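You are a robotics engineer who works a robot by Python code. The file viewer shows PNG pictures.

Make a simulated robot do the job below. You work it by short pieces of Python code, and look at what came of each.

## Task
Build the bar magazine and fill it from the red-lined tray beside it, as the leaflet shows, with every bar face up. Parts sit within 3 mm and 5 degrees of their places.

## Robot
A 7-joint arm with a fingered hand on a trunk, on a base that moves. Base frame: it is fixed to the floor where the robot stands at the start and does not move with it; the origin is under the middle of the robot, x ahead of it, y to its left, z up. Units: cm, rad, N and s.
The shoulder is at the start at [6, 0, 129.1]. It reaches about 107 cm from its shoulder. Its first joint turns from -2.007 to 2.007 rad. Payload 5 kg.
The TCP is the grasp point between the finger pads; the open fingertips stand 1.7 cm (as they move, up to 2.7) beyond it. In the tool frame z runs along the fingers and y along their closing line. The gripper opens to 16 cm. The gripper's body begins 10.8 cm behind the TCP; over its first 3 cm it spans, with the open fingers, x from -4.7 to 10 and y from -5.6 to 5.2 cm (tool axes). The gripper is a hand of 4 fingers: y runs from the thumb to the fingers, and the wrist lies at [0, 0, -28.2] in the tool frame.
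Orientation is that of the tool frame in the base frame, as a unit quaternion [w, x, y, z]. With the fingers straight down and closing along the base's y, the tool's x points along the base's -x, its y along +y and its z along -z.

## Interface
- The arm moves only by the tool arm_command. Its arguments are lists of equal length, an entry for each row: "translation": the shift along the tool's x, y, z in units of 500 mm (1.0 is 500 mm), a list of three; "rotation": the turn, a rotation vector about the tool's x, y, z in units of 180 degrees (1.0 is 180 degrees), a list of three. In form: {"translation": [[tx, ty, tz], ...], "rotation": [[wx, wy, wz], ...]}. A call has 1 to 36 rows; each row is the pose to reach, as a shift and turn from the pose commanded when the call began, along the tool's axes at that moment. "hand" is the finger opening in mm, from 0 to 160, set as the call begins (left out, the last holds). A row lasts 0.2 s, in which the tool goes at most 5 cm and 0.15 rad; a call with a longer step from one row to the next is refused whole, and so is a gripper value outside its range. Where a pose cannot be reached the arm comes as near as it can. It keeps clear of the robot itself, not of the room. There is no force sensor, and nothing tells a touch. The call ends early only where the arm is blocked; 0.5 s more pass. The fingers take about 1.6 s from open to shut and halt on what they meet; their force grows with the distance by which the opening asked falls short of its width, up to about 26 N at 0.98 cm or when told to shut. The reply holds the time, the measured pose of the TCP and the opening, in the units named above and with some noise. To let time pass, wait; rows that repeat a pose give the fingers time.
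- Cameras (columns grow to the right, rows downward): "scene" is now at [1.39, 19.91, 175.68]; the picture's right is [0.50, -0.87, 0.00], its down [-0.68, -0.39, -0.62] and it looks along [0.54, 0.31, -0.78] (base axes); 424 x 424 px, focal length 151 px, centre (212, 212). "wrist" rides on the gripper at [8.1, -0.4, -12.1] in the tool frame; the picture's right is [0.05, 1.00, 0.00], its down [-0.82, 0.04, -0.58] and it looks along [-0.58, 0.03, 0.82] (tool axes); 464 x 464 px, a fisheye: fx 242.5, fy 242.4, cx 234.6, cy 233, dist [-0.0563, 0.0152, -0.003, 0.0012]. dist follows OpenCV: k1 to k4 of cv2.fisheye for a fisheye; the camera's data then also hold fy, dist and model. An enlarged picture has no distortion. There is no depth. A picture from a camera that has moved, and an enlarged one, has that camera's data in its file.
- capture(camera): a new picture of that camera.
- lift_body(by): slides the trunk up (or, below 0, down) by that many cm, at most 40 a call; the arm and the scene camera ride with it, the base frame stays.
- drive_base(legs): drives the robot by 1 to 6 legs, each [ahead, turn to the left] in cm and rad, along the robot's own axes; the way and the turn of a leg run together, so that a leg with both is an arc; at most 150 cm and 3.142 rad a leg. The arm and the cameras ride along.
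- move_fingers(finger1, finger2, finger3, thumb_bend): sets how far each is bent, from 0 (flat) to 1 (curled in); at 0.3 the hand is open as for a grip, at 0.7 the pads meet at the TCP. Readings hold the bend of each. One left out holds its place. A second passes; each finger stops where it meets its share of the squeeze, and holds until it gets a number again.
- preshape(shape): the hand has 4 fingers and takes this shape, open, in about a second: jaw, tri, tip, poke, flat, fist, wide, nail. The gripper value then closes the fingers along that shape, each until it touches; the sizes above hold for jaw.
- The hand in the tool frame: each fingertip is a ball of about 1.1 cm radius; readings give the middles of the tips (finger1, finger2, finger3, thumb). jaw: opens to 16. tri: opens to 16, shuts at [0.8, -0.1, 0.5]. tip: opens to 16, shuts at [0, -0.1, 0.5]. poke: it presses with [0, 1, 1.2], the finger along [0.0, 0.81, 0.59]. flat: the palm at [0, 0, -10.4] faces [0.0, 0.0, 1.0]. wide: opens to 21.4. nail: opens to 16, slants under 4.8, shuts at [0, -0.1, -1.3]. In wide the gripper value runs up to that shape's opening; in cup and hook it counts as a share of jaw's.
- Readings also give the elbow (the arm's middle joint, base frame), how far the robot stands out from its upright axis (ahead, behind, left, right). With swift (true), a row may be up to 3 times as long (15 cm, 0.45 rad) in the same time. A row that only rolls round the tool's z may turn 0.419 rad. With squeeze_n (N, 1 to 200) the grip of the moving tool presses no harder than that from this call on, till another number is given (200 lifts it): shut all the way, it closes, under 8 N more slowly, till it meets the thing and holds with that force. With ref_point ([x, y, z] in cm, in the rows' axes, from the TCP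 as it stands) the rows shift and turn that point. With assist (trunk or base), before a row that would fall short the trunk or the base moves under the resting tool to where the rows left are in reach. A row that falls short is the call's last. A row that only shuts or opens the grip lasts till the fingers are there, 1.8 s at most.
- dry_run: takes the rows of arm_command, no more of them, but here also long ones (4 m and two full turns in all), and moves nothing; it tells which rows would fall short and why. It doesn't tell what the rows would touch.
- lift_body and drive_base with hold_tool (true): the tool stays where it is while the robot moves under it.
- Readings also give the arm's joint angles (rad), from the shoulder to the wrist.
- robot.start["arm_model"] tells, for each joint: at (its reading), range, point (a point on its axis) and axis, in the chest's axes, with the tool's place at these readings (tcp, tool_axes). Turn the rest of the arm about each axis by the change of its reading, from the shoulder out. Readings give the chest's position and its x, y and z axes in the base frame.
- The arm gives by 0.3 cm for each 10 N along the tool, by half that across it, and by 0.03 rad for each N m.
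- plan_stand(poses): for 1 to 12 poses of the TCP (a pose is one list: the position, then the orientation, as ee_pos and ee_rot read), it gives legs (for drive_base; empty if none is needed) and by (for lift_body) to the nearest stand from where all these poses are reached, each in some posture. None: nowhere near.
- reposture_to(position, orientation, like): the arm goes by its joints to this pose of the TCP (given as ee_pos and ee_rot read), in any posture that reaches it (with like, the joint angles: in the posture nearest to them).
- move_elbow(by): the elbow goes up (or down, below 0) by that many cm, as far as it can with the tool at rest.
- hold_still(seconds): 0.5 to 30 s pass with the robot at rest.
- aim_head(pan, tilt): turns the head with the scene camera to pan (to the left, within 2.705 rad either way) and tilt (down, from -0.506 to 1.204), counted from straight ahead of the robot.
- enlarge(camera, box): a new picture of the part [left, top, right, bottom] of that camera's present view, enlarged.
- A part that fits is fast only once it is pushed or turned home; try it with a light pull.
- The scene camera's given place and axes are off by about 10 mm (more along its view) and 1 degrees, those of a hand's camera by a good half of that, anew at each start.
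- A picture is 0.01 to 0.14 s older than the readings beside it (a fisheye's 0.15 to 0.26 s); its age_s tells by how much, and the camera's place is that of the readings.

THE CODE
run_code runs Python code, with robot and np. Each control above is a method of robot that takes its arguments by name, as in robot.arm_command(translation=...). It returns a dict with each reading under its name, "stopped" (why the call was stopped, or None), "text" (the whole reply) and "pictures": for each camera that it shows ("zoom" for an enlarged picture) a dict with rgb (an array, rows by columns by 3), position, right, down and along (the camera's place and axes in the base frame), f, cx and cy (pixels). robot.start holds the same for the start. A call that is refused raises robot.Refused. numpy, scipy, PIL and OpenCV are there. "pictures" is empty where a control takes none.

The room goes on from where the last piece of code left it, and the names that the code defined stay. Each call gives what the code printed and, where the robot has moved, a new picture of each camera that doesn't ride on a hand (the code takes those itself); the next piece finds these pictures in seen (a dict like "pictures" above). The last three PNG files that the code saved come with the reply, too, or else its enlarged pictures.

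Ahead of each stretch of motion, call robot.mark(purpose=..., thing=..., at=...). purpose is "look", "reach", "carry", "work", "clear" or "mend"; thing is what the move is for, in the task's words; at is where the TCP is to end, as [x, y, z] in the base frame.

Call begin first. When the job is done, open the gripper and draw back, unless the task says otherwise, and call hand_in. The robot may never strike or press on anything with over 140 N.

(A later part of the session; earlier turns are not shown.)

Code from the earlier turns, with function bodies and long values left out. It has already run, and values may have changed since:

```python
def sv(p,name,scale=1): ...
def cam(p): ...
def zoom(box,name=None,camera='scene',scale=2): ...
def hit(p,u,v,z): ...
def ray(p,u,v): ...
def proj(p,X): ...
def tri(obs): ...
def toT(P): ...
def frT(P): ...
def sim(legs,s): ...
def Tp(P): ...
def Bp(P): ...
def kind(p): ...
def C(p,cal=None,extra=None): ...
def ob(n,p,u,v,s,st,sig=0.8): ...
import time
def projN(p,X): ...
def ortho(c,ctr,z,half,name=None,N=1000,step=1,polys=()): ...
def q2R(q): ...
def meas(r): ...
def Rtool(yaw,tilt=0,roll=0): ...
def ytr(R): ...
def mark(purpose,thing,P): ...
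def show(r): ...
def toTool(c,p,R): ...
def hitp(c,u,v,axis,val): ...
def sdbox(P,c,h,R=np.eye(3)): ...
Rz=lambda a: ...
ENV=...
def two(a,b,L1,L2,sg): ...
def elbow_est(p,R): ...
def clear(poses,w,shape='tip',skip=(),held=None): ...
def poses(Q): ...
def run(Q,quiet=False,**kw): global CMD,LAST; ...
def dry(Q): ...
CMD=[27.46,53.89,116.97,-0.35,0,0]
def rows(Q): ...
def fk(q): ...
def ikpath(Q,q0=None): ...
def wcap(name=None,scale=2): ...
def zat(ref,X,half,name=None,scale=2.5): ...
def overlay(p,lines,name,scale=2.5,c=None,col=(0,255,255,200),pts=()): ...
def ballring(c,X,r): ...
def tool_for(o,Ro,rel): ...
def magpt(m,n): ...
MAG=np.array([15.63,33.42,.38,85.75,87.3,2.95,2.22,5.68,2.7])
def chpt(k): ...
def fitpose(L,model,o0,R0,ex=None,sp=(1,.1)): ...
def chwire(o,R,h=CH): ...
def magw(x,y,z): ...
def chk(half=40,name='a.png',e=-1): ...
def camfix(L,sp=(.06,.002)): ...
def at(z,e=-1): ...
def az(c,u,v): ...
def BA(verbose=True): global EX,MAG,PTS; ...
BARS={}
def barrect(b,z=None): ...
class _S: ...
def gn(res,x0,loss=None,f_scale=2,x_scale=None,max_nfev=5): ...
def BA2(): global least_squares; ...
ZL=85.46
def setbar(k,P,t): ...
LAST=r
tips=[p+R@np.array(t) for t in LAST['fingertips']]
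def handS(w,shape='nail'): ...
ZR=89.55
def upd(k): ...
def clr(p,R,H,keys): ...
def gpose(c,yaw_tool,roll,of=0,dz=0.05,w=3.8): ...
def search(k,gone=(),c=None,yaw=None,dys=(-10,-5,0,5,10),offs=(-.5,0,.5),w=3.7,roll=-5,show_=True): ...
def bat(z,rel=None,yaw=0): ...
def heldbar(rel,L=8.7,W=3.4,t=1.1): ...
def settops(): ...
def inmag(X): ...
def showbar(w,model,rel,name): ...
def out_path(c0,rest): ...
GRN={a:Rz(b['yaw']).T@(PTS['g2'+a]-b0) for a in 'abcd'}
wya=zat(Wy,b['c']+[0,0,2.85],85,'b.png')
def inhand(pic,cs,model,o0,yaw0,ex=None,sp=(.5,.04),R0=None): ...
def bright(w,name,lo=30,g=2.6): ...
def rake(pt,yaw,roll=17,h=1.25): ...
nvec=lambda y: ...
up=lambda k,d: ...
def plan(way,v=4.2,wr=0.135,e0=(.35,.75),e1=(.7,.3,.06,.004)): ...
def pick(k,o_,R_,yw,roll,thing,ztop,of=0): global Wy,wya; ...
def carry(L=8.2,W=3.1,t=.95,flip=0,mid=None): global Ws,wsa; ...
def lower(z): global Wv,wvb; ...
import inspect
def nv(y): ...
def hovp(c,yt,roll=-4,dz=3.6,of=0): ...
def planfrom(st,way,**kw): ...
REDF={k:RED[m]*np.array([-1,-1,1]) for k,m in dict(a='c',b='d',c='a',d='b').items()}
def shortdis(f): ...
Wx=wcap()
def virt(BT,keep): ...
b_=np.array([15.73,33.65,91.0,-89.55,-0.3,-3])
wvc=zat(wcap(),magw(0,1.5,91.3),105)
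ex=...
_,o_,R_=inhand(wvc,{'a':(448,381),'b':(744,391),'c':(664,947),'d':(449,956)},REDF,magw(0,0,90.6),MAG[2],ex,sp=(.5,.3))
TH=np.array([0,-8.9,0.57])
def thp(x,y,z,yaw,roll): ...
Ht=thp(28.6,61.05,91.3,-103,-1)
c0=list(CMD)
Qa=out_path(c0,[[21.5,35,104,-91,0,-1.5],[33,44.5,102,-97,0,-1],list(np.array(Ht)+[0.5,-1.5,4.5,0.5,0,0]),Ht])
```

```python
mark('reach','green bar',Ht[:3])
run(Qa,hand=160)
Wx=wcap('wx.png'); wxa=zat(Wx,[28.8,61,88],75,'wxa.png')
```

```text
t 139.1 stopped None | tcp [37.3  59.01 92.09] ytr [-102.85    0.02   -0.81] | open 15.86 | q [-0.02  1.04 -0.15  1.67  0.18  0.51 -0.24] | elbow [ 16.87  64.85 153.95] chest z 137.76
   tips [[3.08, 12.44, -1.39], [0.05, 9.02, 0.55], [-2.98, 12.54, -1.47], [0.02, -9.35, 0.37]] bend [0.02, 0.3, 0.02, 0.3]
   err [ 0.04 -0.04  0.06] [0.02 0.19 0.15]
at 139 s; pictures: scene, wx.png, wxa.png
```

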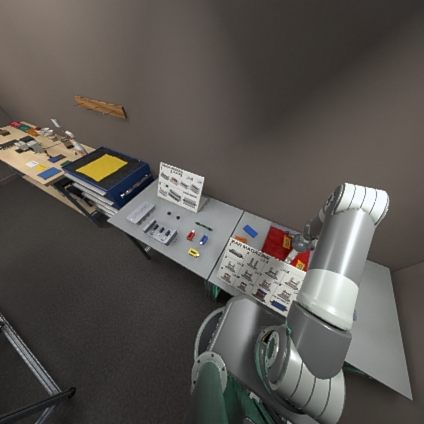

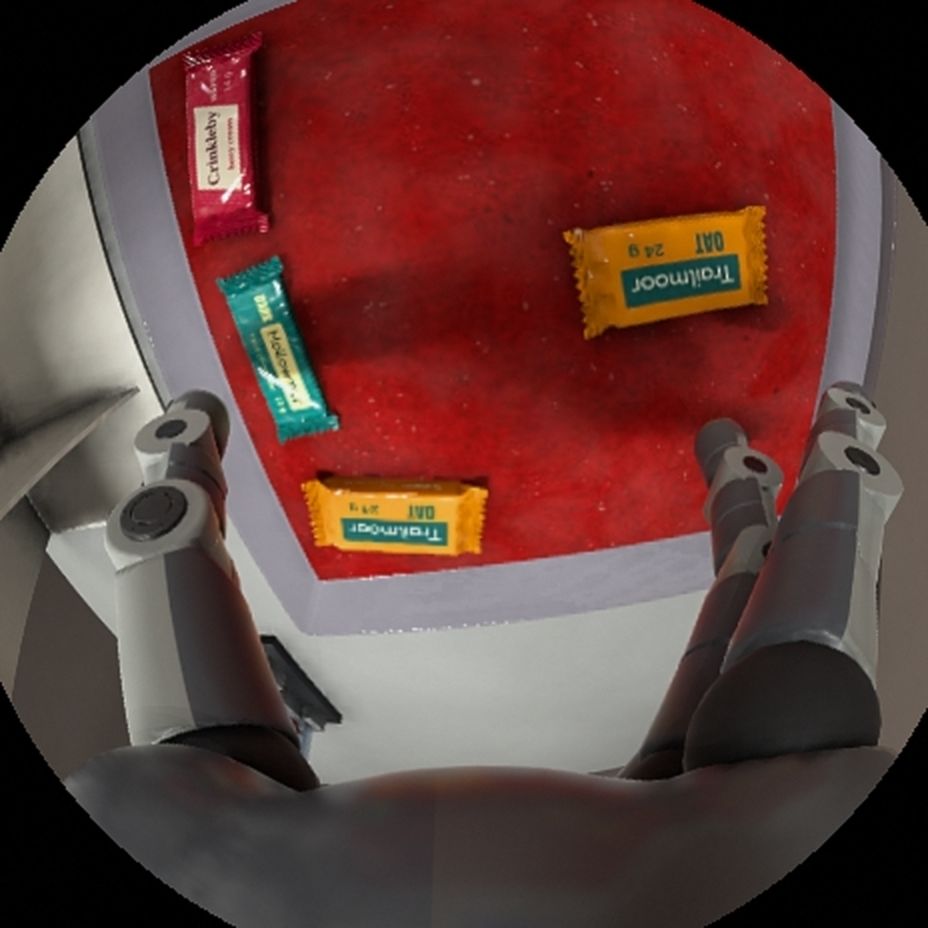

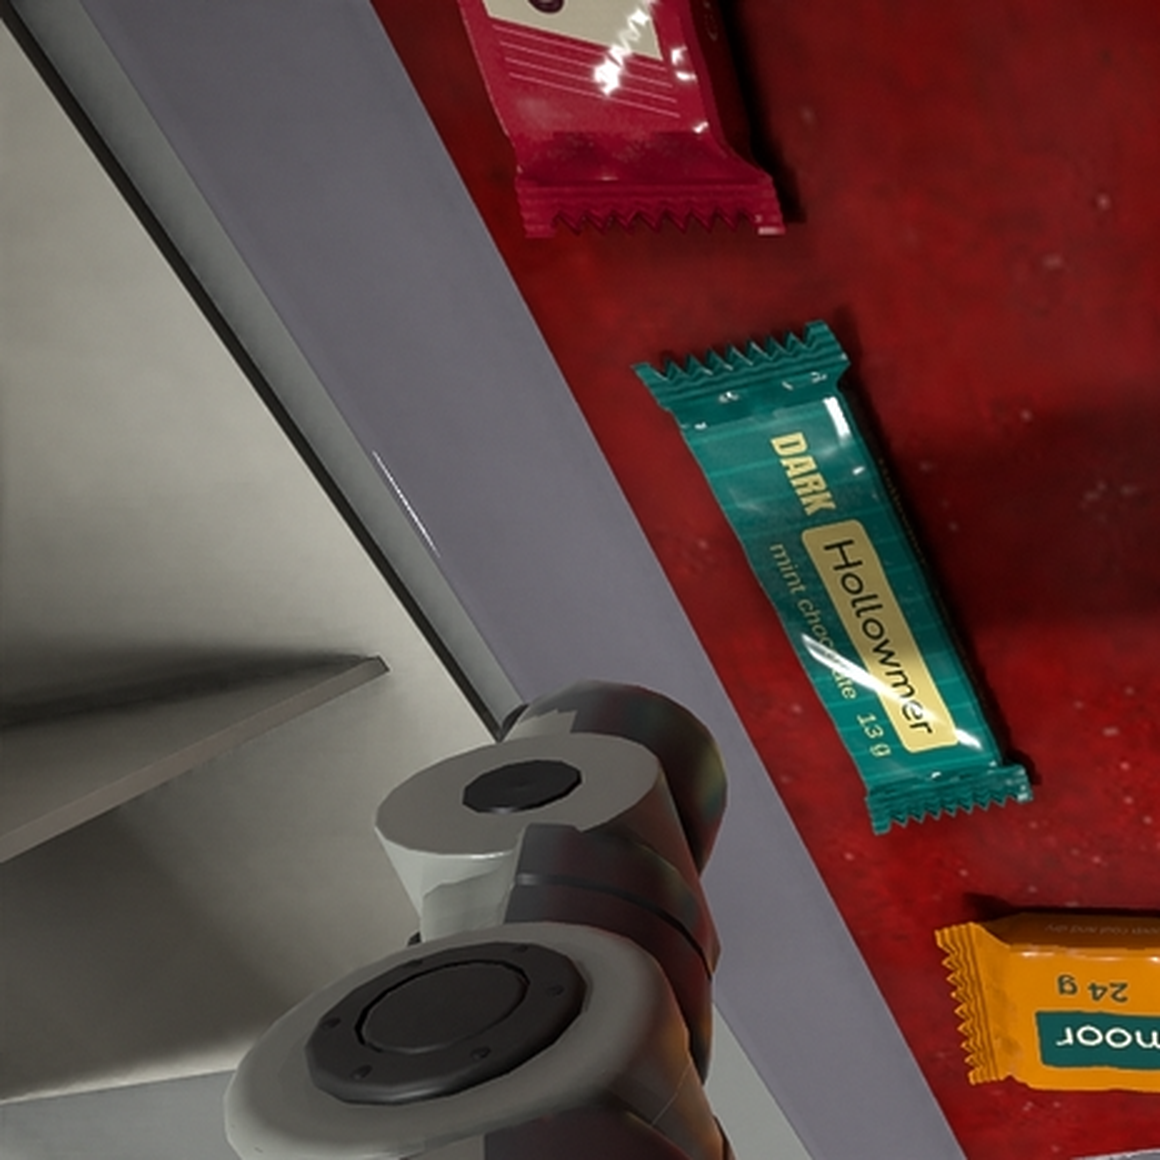

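```python
c=C(wxa); H_=lambda u,v,z: hit(c,u/2.5,v/2.5,z)
for u,v in[(370,0),(540,335),(735,712),(965,1160)]: print('foot',H_(u,v,ZL))
for u,v in[(78,0),(300,358),(520,700)]: print('rim outer',H_(u,v,ZR),H_(u,v,ZR-.3))
for u,v in[(128,0),(345,358),(570,680)]: print('rim inner?',H_(u,v,ZR-.7))
for u,v in[(700,465),(760,585),(850,745)]: print('bar front top edge',H_(u,v,ZL+.85))
for u,v in[(865,440),(915,560),(985,720)]: print('bar back top edge',H_(u,v,ZL+.9))
_,o_,R_=inhand(wxa,{'a':(825,321),'b':(634,365),'c':(1032,798),'d':(875,834)},GRN,np.array([29.5,61.05,ZL]),1.8,None,sp=(.5,.1))
shortdis(ballring); shortdis(tips); shortdis(hitp); shortdis(toTool)
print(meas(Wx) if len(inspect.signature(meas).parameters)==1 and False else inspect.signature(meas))
```

```text
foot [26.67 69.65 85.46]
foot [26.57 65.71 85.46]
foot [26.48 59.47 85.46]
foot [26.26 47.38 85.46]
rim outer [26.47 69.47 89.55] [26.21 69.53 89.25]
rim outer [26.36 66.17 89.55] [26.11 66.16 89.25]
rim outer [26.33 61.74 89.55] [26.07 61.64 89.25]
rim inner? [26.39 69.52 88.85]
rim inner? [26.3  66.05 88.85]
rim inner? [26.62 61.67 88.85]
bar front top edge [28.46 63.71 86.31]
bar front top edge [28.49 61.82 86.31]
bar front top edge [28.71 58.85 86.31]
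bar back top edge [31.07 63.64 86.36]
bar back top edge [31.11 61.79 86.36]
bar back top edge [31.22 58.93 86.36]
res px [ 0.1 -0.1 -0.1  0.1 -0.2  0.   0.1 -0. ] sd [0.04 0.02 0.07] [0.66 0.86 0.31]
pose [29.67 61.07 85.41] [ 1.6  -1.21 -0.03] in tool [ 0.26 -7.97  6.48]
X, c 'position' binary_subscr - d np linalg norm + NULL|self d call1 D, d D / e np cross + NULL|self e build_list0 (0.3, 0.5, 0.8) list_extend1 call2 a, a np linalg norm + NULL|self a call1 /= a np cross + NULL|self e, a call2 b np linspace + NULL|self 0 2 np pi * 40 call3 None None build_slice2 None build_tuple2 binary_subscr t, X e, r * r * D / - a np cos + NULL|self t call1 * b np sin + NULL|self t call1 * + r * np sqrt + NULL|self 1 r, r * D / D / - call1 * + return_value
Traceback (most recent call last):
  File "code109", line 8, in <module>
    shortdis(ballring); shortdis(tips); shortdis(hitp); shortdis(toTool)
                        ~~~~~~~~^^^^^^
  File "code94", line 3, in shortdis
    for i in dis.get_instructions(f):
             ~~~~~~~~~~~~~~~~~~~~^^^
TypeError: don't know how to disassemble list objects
at 139 s; pictures: none, as the robot has not moved
```

```python
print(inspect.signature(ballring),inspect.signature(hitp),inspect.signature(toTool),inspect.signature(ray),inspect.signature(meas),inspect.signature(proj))
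print(LAST.keys() if isinstance(LAST,dict) else type(LAST))
Pm=np.array([37.3,59.01,92.09]); Rm=Rtool(-102.85,0.02,-0.81)
def intool(u,v,x):
    d=ray(c,u/2.5,v/2.5); d=d[1] if isinstance(d,tuple) else d
    o=Rm.T@(c['position']-Pm); d=Rm.T@d
    return o+d*(x-o[0])/d[0]
for nm,(u,v,x) in dict(nail=(503,724,0.4),nail0=(503,724,0),ball_in=(727,785,0),disc_out=(375,822,1.3),disc_in=(665,790,1.3),disc_c=(521,786,1.35),j2_out=(226,1110,1.5),j2_c=(445,1010,1.7)).items(): print(nm,intool(u,v,x))
X=Pm+Rm@[0.02,-9.35,0.37]; print(X)
overlay(wxa,[ballring(c,X,1.1),ballring(c,X,1.3)],'a.png')
```

```text
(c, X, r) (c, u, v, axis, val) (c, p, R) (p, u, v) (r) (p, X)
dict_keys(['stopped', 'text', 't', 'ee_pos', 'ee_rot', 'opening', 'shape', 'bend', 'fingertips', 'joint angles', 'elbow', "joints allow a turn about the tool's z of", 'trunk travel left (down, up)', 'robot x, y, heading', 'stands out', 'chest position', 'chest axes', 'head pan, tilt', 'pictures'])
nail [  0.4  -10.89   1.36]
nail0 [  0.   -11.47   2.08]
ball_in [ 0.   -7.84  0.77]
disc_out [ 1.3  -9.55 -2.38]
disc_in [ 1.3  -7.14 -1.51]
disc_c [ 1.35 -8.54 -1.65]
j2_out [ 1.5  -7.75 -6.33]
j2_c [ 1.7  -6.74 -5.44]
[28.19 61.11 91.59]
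at 139 s; pictures: a.png
```

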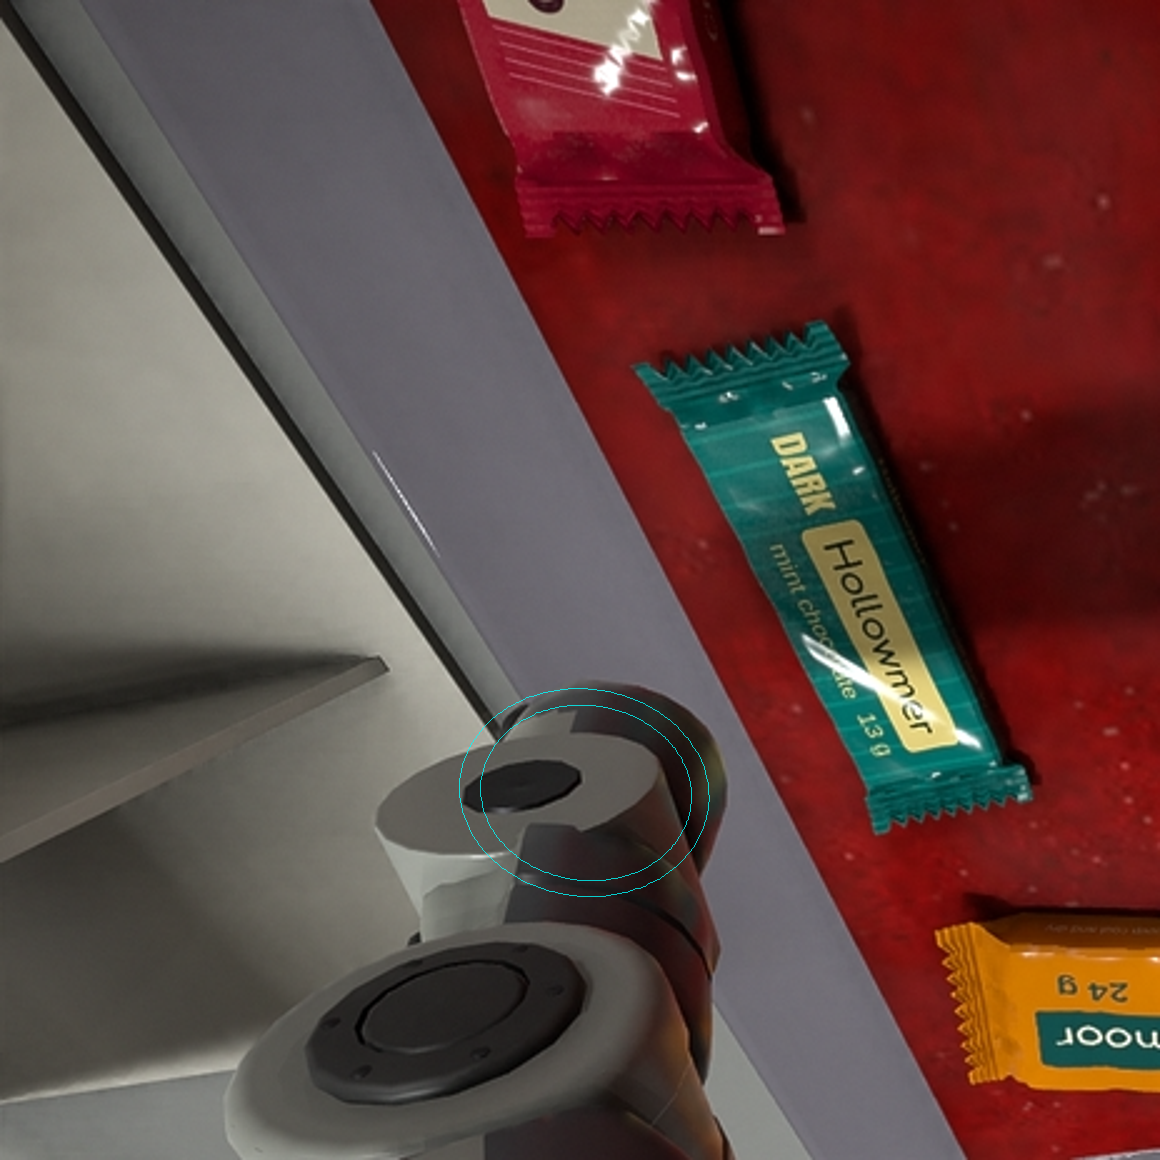

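```python
TH=np.array([0.02,-9.35,0.37])
Qa=plan([thp(28.05,61.07,88.0,-103,-1),thp(28.03,61.07,87.38,-103,-1)],v=1.8,e0=(0.4,),e1=(0.5,0.15))
Qb=planfrom(Qa[-1],[thp(30.5,60.8,87.35,-103.5,-3)],v=1.0,e0=(0.3,0.7),e1=(0.6,0.2,0.02))
print(np.round(Qa,2),np.round(Qb,2),clear(poses(list(Qa)+list(Qb)),16,shape='tip'))
run(Qa,quiet=True)
mark('work','green bar, slid clear of the tray wall',thp(36.4,57.6,87.35,-105,-6)[:3])
run(Qb)
Wx=wcap(); wxa=zat(Wx,[31,61,87],85,'wxa.png')
```

```text
[[  37.24   59.02   91.49 -103.      0.     -1.  ]
 [  37.2    58.97   90.14 -103.      0.     -1.  ]
 [  37.16   58.95   88.79 -103.      0.     -1.  ]
 [  37.13   58.95   88.12 -103.      0.     -1.  ]
 [  37.13   58.95   87.91 -103.      0.     -1.  ]] [[  37.39   58.91   87.94 -103.05    0.     -1.21]
 [  37.99   58.83   88.02 -103.18    0.     -1.71]
 [  38.85   58.71   88.12 -103.35    0.     -2.42]
 [  39.37   58.63   88.19 -103.46    0.     -2.84]
 [  39.54   58.61   88.21 -103.5     0.     -2.99]
 [  39.56   58.61   88.21 -103.5     0.     -3.  ]] {'table': (1.2, 4, 59), 'trayF': (0.5, 4, 59), 'trayB': (2.6, 10, 14), 'r1': (4.5, 10, 59), 'g1': (-0.3, 10, 59), 'o1': (4.8, 6, 59), 'o2': (1.9, 4, 14)}
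   err [-0.18  0.03  0.07] [0.12 0.25 0.16]
t 141.5 stopped None | tcp [39.4  58.5  88.33] ytr [-103.41   -0.11   -2.76] | open 15.92 | q [-0.01  1.14 -0.14  1.57  0.2   0.46 -0.23] | elbow [ 18.37  64.63 150.32] chest z 137.76
   tips [[3.08, 12.44, -1.39], [0.05, 9.02, 0.55], [-2.98, 12.54, -1.47], [0.02, -9.35, 0.37]] bend [0.02, 0.3, 0.02, 0.3]
   err [-0.15 -0.11  0.12] [0.16 0.21 0.09]
at 142 s; pictures: scene, wxa.png
```

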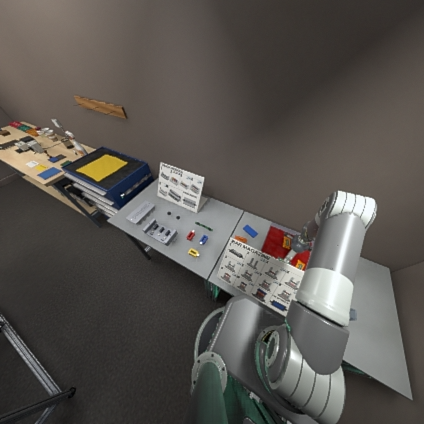

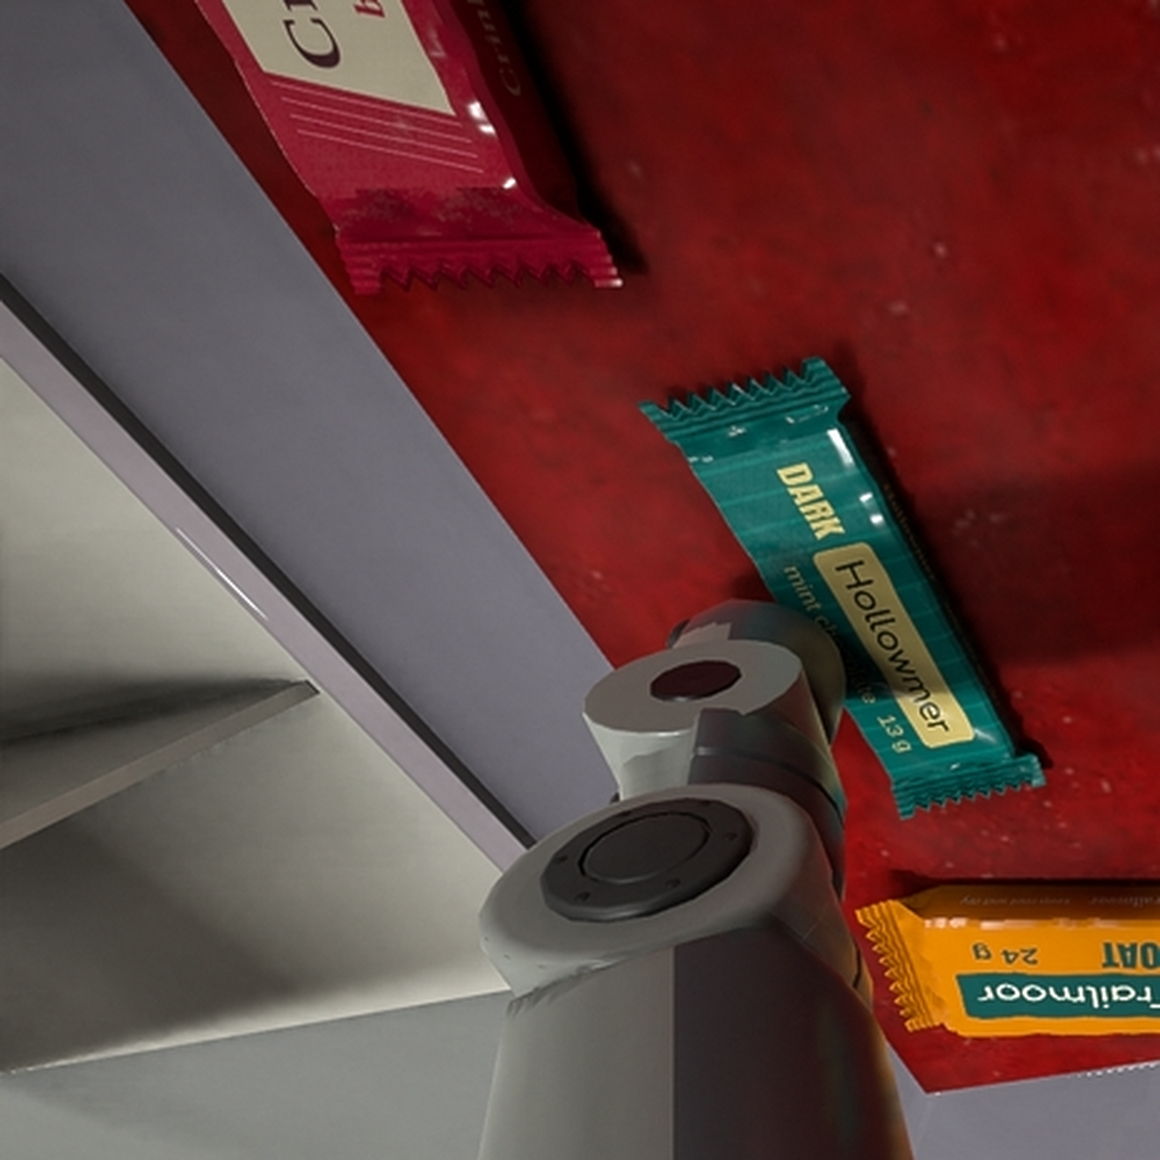

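```python
_,o_,R_=inhand(wxa,{'a':(819,357),'b':(639,404),'c':(1046,781),'d':(902,819)},GRN,np.array([32,60.8,ZL]),1.8,None,sp=(.5,.1))
def thumbnow():
    p,R=meas(LAST); return p+R@TH
print(thumbnow())
c=C(wxa)
for u,v in[(128,0),(370,335),(612,665)]: print('foot',H_(u,v,ZL))
print(H_(622,287,ZL+.5),H_(357,295,ZL+.6))
```

```text
res px [ 0.2 -0.2 -0.1  0.2 -0.5  0.2  0.4 -0.1] sd [0.05 0.02 0.06] [0.61 0.83 0.33]
pose [31.97 60.94 85.55] [ 2.48 -1.1  -0.56] in tool [ 0.5  -8.05  2.24]
[30.34 60.68 87.51]
foot [26.69 70.39 85.46]
foot [26.59 66.54 85.46]
foot [26.5  60.8  85.46]
[30.93 66.45 85.96] [27.37 67.02 86.06]
at 142 s; pictures: none, as the robot has not moved
```

```python
Qb=plan([thp(32.2,59.9,87.28,-104,-4.8),thp(33.7,58.9,87.28,-104.5,-6.2)],v=1.1,e0=(0.3,0.7),e1=(0.6,0.2,0.02))
Qc=planfrom(Qb[-1],[thp(36.5,57.3,87.28,-105,-6.5)],v=1.1)
print(clear(poses(Qb),16,shape='tip'),clear(poses(Qc),16,shape='tip'))
run(Qb)
Wx=wcap(); wxa=zat(Wx,[35,58.5,87],85,'wxa.png'); print(thumbnow())
```

```text
{'table': (1.1, 2, 59), 'trayF': (3.2, 0, 54), 'trayB': (0.9, 4, 14), 'trayR': (3.5, 5, 44), 'r1': (4.6, 0, 59), 'g1': (-0.3, 0, 59), 'o1': (3.8, 6, 59), 'o2': (2.9, 0, 29)} {'table': (1.1, 0, 59), 'backwall': (3.3, 6, 14), 'trayB': (0.4, 6, 29), 'trayR': (2.1, 4, 44), 'g1': (1.8, 0, 59), 'o1': (2.8, 5, 59)}
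t 143.3 stopped None | tcp [42.53 56.4  88.77] ytr [-104.54   -0.03   -5.92] | open 15.92 | q [ 0.01  1.16 -0.15  1.51  0.2   0.45 -0.22] | elbow [ 18.72  63.35 149.58] chest z 137.76
   tips [[3.08, 12.44, -1.39], [0.05, 9.02, 0.55], [-2.98, 12.54, -1.47], [0.02, -9.35, 0.37]] bend [0.02, 0.3, 0.02, 0.3]
   err [-0.12 -0.16  0.11] [ 0.1   0.27 -0.04]
[33.57 58.75 87.44]
at 143 s; pictures: scene, wxa.png
```

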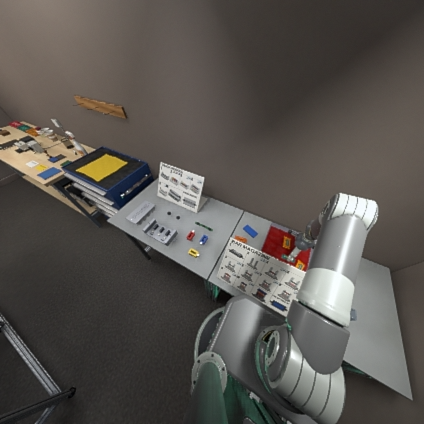

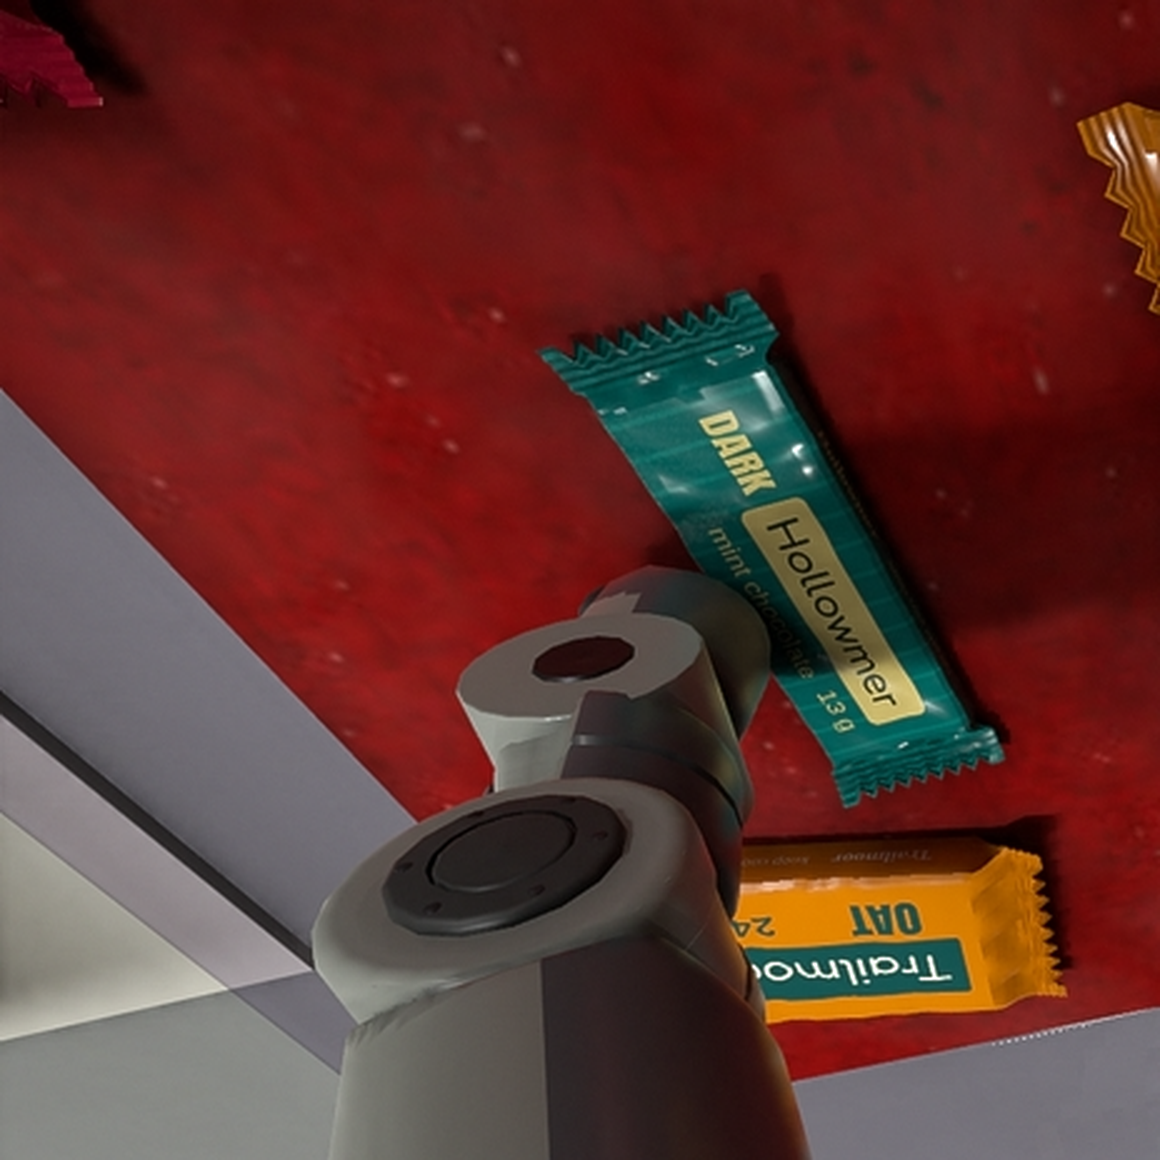

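```python
_,o_,R_=inhand(wxa,{'a':(746,290),'b':(538,350),'c':(1004,760),'d':(847,808)},GRN,np.array([35.2,59,ZL]),2.5,None,sp=(.5,.1))
c=C(wxa); print('o1 corners',H_(1035,849,ZL+.7),H_(1067,994,ZL+.7),'o1 side foot',H_(750,842,ZL+.1),H_(985,843,ZL+.1),'o2',H_(1078,123,ZL+.7))
wxb=zat(Wx,[46.7,61,86.5],90,'wxb.png')
```

```text
res px [-0.  -0.   0.1  0.1  0.2 -0.  -0.3 -0.1] sd [0.04 0.02 0.06] [0.56 0.77 0.28]
pose [35.56 58.92 85.67] [ 2.19 -1.89 -0.05] in tool [ 0.5  -7.74  2.17]
o1 corners [37.01 52.71 86.16] [36.2  48.49 86.16] o1 side foot [31.62 53.94 85.56] [35.87 52.66 85.56] o2 [41.68 63.95 86.16]
at 143 s; pictures: wxb.png
```

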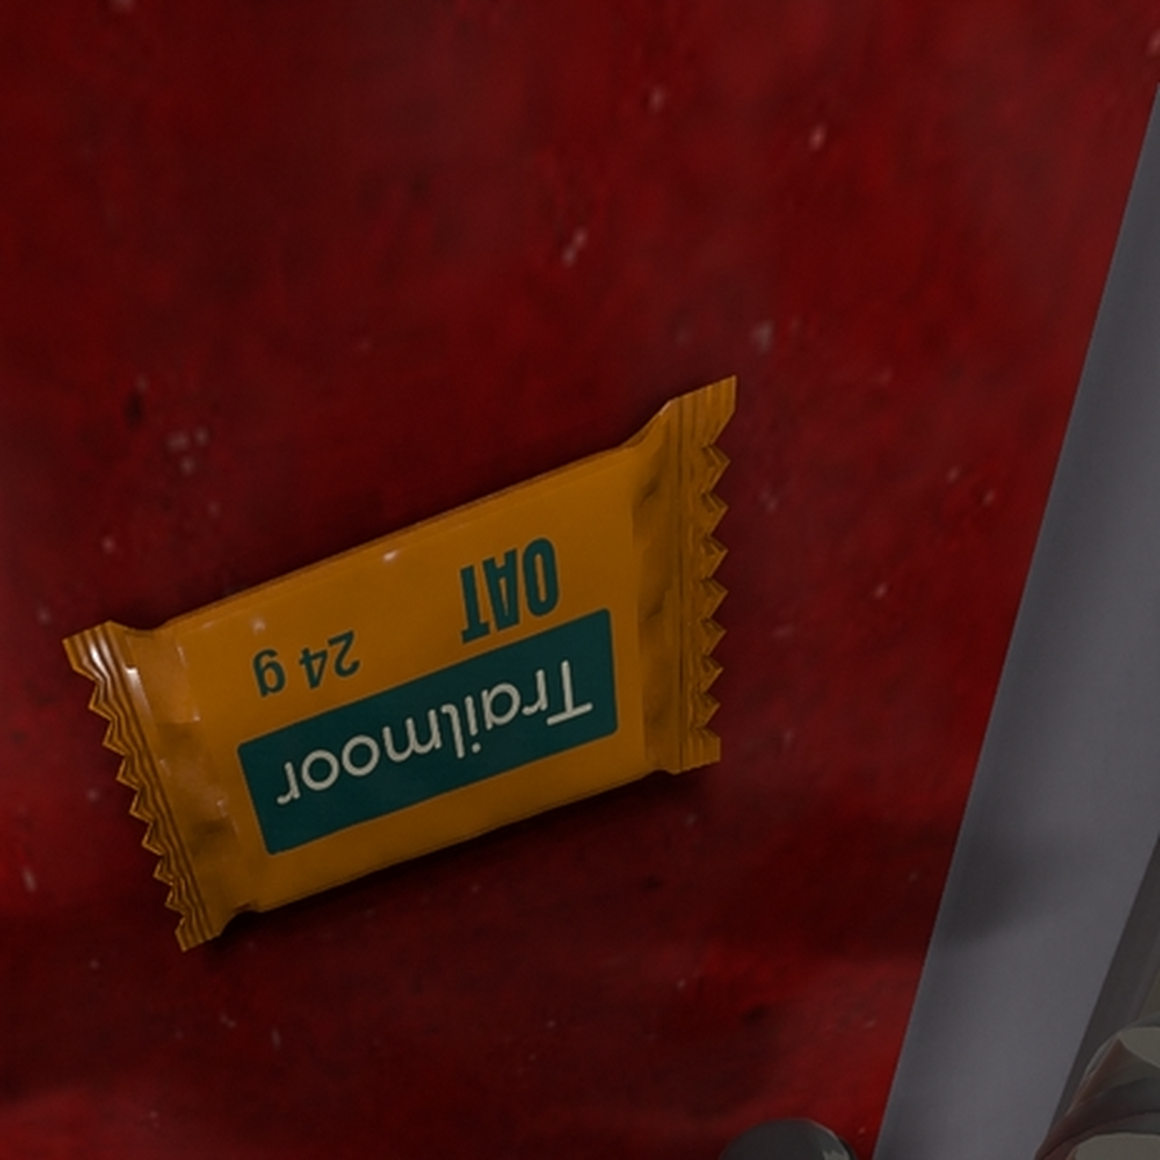

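```python
E=thp(36.85,57.2,87.28,-109,-7)
Qb=plan([E],v=1.1,e0=(0.3,0.7),e1=(0.6,0.2))
Qu=[np.array(E)+[-0.3,0.1,1.0,0,0,0],np.array(E)+[-1.0,0.3,2.3,1,0,0]]
H=hovp([38.85,57.3],-95,dz=3.0,of=-0.5)
Qc=planfrom(Qu[-1],[list(np.array(H)+[2.8,-1.2,3.0,-6,0,-1]),list(np.array(H)+[0.2,0,1.6,-0.5,0,0]),H],v=1.5,e0=(0.8,),e1=(0.6,0.2,0.03,0.003))
BARS['g1']['c'][:2]=[38.85,57.3]; BARS['g1']['yaw']=2; upd('g1')
print(clear(poses(list(Qb)+Qu),16,shape='tip')); print(len(Qc),clear(poses(Qc[:4]),16,shape='tip'),clear(poses(Qc[2:7]),8,shape='tip'),clear(poses(Qc[5:]),3.9,shape='nail')); print(np.round(Qc,1))
run(list(Qb)+Qu)
mark('reach','green bar',H[:3])
run(Qc,hand=39)
Wx=wcap(); wxa=zat(Wx,[38.85,57.3,86.1],105,'wxa.png')
```

```text
{'table': (1.1, 0, 59), 'backwall': (3.2, 5, 14), 'trayB': (0.4, 5, 29), 'trayR': (1.4, 5, 44), 'g1': (-0.3, 5, 59), 'o1': (2.8, 5, 59), 'o2': (4.8, 5, 59)}
10 {'table': (3.9, 0, 59), 'backwall': (4.8, 0, 14), 'trayF': (4.1, 3, 59), 'trayB': (2.8, 0, 29), 'trayR': (4.3, 0, 44), 'g1': (3.0, 0, 59), 'o1': (3.9, 0, 59)} {'table': (2.1, 4, 59), 'trayF': (4.8, 4, 52), 'trayB': (3.6, 4, 14), 'g1': (2.6, 4, 59), 'o1': (3.4, 4, 59), 'o2': (1.9, 4, 29)} {'table': (3.7, 3, 59), 'trayF': (4.8, 4, 51), 'trayB': (3.4, 4, 14), 'g1': (2.6, 4, 59), 'o1': (4.0, 4, 54), 'o2': (2.7, 4, 29)}
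[[  43.9   55.1   91.4 -106.1    0.    -6.4]
 [  42.9   55.9   91.7 -103.5    0.    -5.6]
 [  41.8   56.6   91.7 -101.     0.    -5. ]
 [  40.7   57.2   91.4  -98.6    0.    -4.5]
 [  39.6   57.6   90.9  -96.4    0.    -4.1]
 [  39.1   57.8   89.8  -95.2    0.    -4. ]
 [  39.    57.8   89.   -95.     0.    -4. ]
 [  39.    57.8   88.7  -95.     0.    -4. ]
 [  39.    57.8   88.7  -95.     0.    -4. ]
 [  39.    57.8   88.7  -95.     0.    -4. ]]
t 145.3 stopped None | tcp [44.46 54.51 91.1 ] ytr [-108.11   -0.08   -7.22] | open 15.92 | q [ 0.02  1.14 -0.18  1.48  0.2   0.5  -0.2 ] | elbow [ 18.13  63.05 150.37] chest z 137.75
   tips [[3.08, 12.44, -1.39], [0.05, 9.02, 0.55], [-2.98, 12.54, -1.47], [0.07, -9.19, 0.47]] bend [0.02, 0.3, 0.02, 0.29]
   err [-0.12  0.04  0.01] [ 0.01 -0.23 -0.11]
t 147.8 stopped None | tcp [39.   57.65 88.87] ytr [-94.89   0.13  -3.97] | open 4.43 | q [ 0.04  1.11 -0.1   1.62  0.14  0.41 -0.34] | elbow [ 17.9   62.54 150.92] chest z 137.76
   tips [[3.03, 12.28, -1.23], [0.01, 2.93, -1.18], [-2.98, 12.54, -1.47], [0.04, -3.77, -1.02]] bend [0.03, 0.65, 0.0, 0.5]
   err [-0.01 -0.14  0.16] [-0.13  0.04  0.11]
at 148 s; pictures: scene, wxa.png
```

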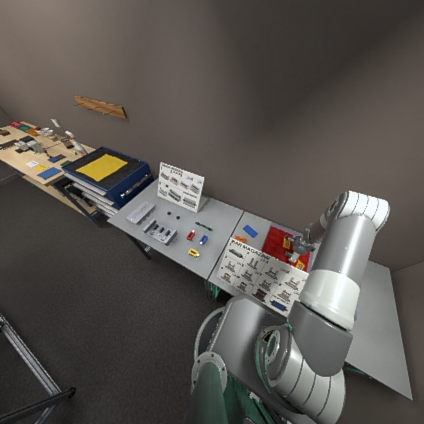

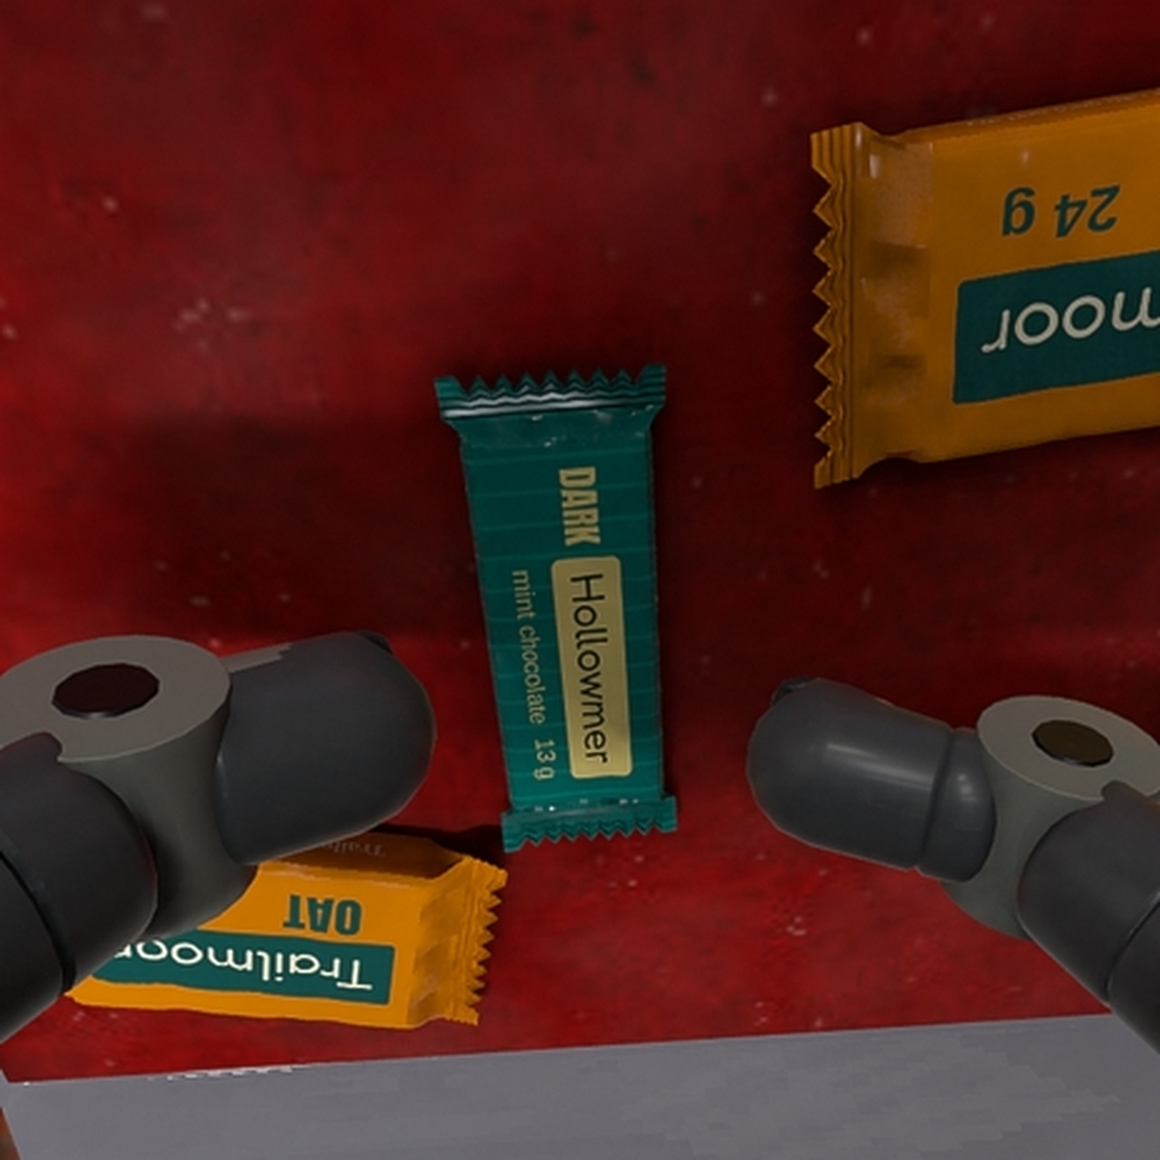

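```python
_,o_,R_=inhand(wxa,{'a':(665,366),'b':(435,378),'c':(678,829),'d':(505,852)},GRN,np.array([38.85,57.3,ZL]),2,None,sp=(.5,.1))
c=C(wxa); print('o1 corner',H_(508,871,ZL+.7),'o2',H_(815,488,ZL+.7),H_(920,462,ZL+1.1),H_(1160,427,ZL+1.1))
time.sleep(0.5)
r=robot.capture(camera='wrist'); print(r.keys()); print(r['text'][:600])
```

```text
res px [ 0.2 -0.2 -0.1  0.2 -0.4  0.2  0.4 -0.1] sd [0.02 0.04 0.09] [0.67 1.   0.17]
pose [38.62 57.09 85.37] [ 1.57 -1.78 -1.09] in tool [-0.73 -0.56  3.31]
o1 corner [37.19 52.54 86.16] o2 [42.17 59.46 86.16] [43.51 59.92 86.56] [46.82 60.24 86.56]
dict_keys(['stopped', 'text', 'taken', 'pictures'])
taken
at 148 s; pictures: none, as the robot has not moved
```

```python
wxb=zat(wcap(),[38.85,57.3,86.1],105)
print(wxa['cx'],wxa['cy'],wxb['cx'],wxb['cy'])
pick('g1',o_,R_,-94.5,-4,'green bar',91.6,of=0.5)
```

```text
243.9 300.1 243.9 300.1
{'trayF': (3.2, 3, 49), 'trayB': (3.3, 0, 14), 'g1': (0.4, 3, 29), 'o1': (1.7, 3, 54), 'o2': (0.9, 3, 14)}
t 148.8 stopped None | tcp [38.59 56.48 85.87] ytr [-94.32   0.22  -3.89] | open 3.91 | q [ 0.07  1.18 -0.08  1.58  0.14  0.38 -0.35] | elbow [ 18.52  61.4  148.54] chest z 137.76
   tips [[3.06, 12.28, -1.32], [-0.02, 2.96, -1.24], [-2.99, 12.39, -1.39], [0.01, -3.25, -1.38]] bend [0.02, 0.65, 0.01, 0.5]
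   err [-0.1  -0.1   0.16] [-0.21  0.13  0.18]
t 150.5 stopped None | tcp [38.6  56.48 85.8 ] ytr [-94.4    0.22  -3.89] | open 1.86 | q [ 0.07  1.18 -0.08  1.58  0.14  0.38 -0.35] | elbow [ 18.45  61.5  148.69] chest z 137.76
   tips [[2.96, 11.22, -0.49], [-0.04, 1.76, -1.19], [-2.96, 11.52, -0.63], [-0.1, -2.49, -1.41]] bend [0.12, 0.71, 0.1, 0.54]
   err [-0.09 -0.1   0.09] [-0.21  0.13  0.1 ]
t 152.0 stopped None | tcp [38.61 56.45 88.55] ytr [-94.4    0.22  -3.89] | open 1.79 | q [ 0.07  1.11 -0.09  1.62  0.13  0.4  -0.35] | elbow [ 18.01  61.56 151.14] chest z 137.76
   tips [[3.04, 9.51, 0.42], [-0.04, 1.76, -1.19], [-3.02, 10.2, 0.08], [-0.03, -2.38, -1.35]] bend [0.27, 0.71, 0.21, 0.54]
   err [-0.08 -0.14 -0.01] [-0.21  0.13  0.1 ]
at 152 s; pictures: scene, a.png
```

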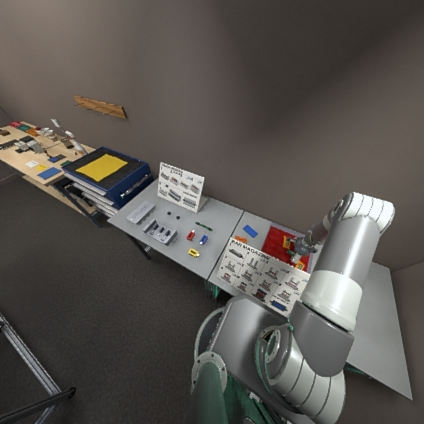

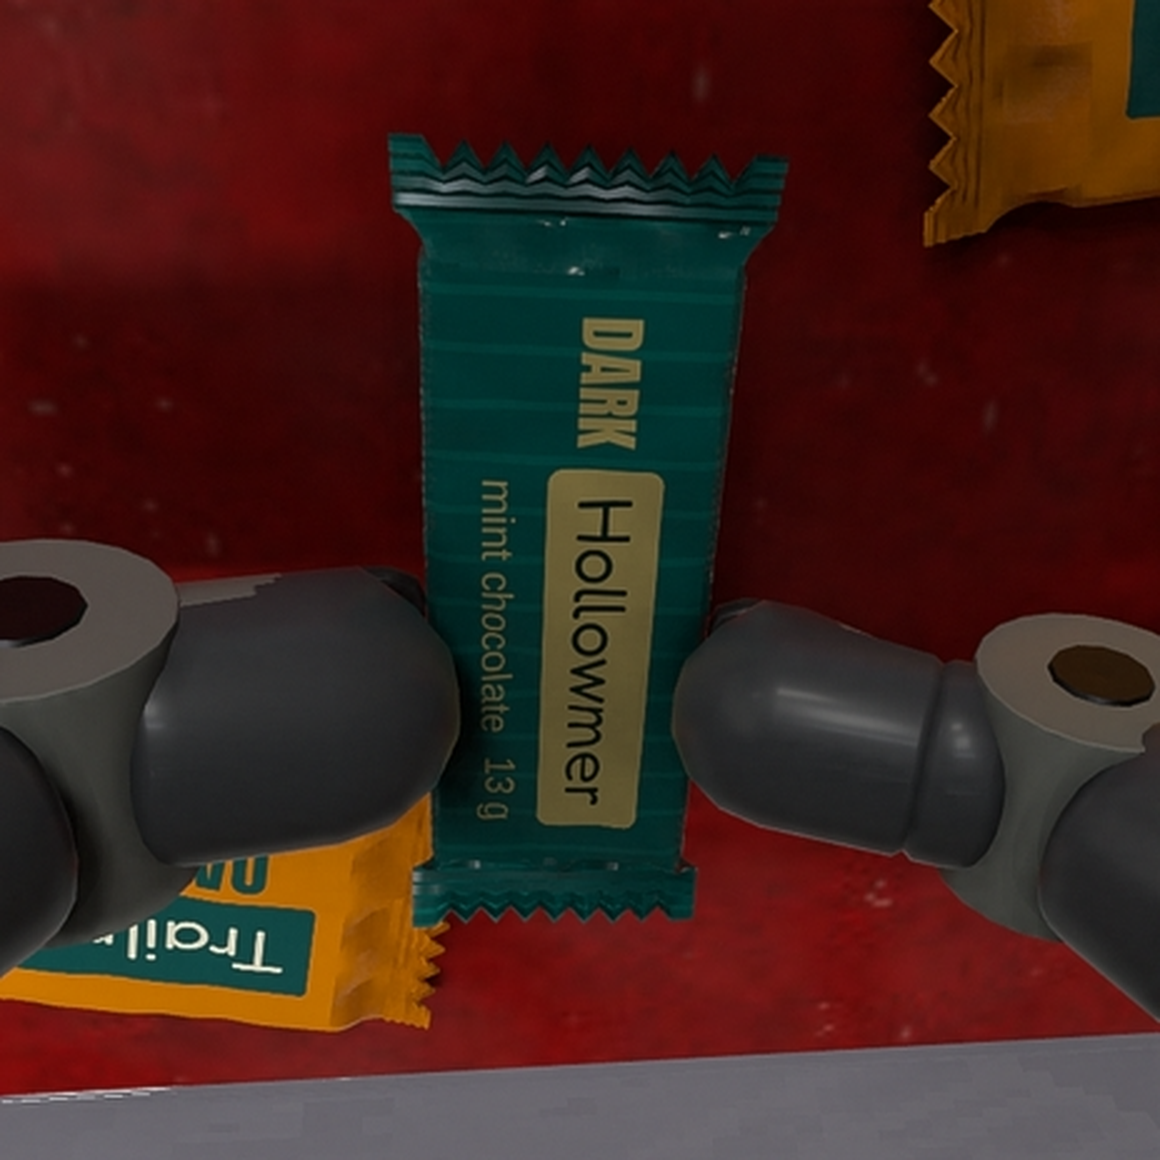

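```python
BT,o_,R_=inhand(wya,{'a':(789,157),'b':(388,133),'c':(693,917),'d':(414,925)},GRN,np.array([38.6,57,88.2]),-4,None,sp=(.5,.1))
print(BT)
h=bat(99); assert abs(h[4])<3 and abs(h[5])<4.5
carry(8.2,3.1,0.95)
```

```text
res px [-0.1  0.2  0.  -0.2  0.1 -0.1 -0.1  0.1] sd [0.01 0.02 0.04] [0.35 0.59 0.1 ]
pose [38.48 57.19 88.33] [-4.18 -3.29 -0.89] in tool [ 0.59 -0.27  0.21]
(array([ 0.59, -0.27,  0.21]), array([[ 0.01,  1.  ,  0.02],
       [ 1.  , -0.01,  0.01],
       [ 0.01,  0.02, -1.  ]]))
[ 15.85  32.9   99.21 -89.97  -0.87  -0.71]
15 {'ch1': (0.7, 13, 84), 'ch2': (0.7, 13, 88)}
t 155.2 stopped None | tcp [15.76 32.9  99.28] ytr [-89.91  -0.97  -0.71] | open 1.79 | q [ 0.73  0.76 -0.02  2.03  0.    0.41 -0.96] | elbow [  2.75  45.02 162.86] chest z 137.7
   tips [[3.04, 9.51, 0.42], [-0.04, 1.76, -1.19], [-3.08, 9.47, 0.54], [-0.03, -2.38, -1.35]] bend [0.27, 0.72, 0.27, 0.54]
   err [-0.1   0.01  0.07] [0.09 0.   0.07]
at 155 s; pictures: scene, a.png
```

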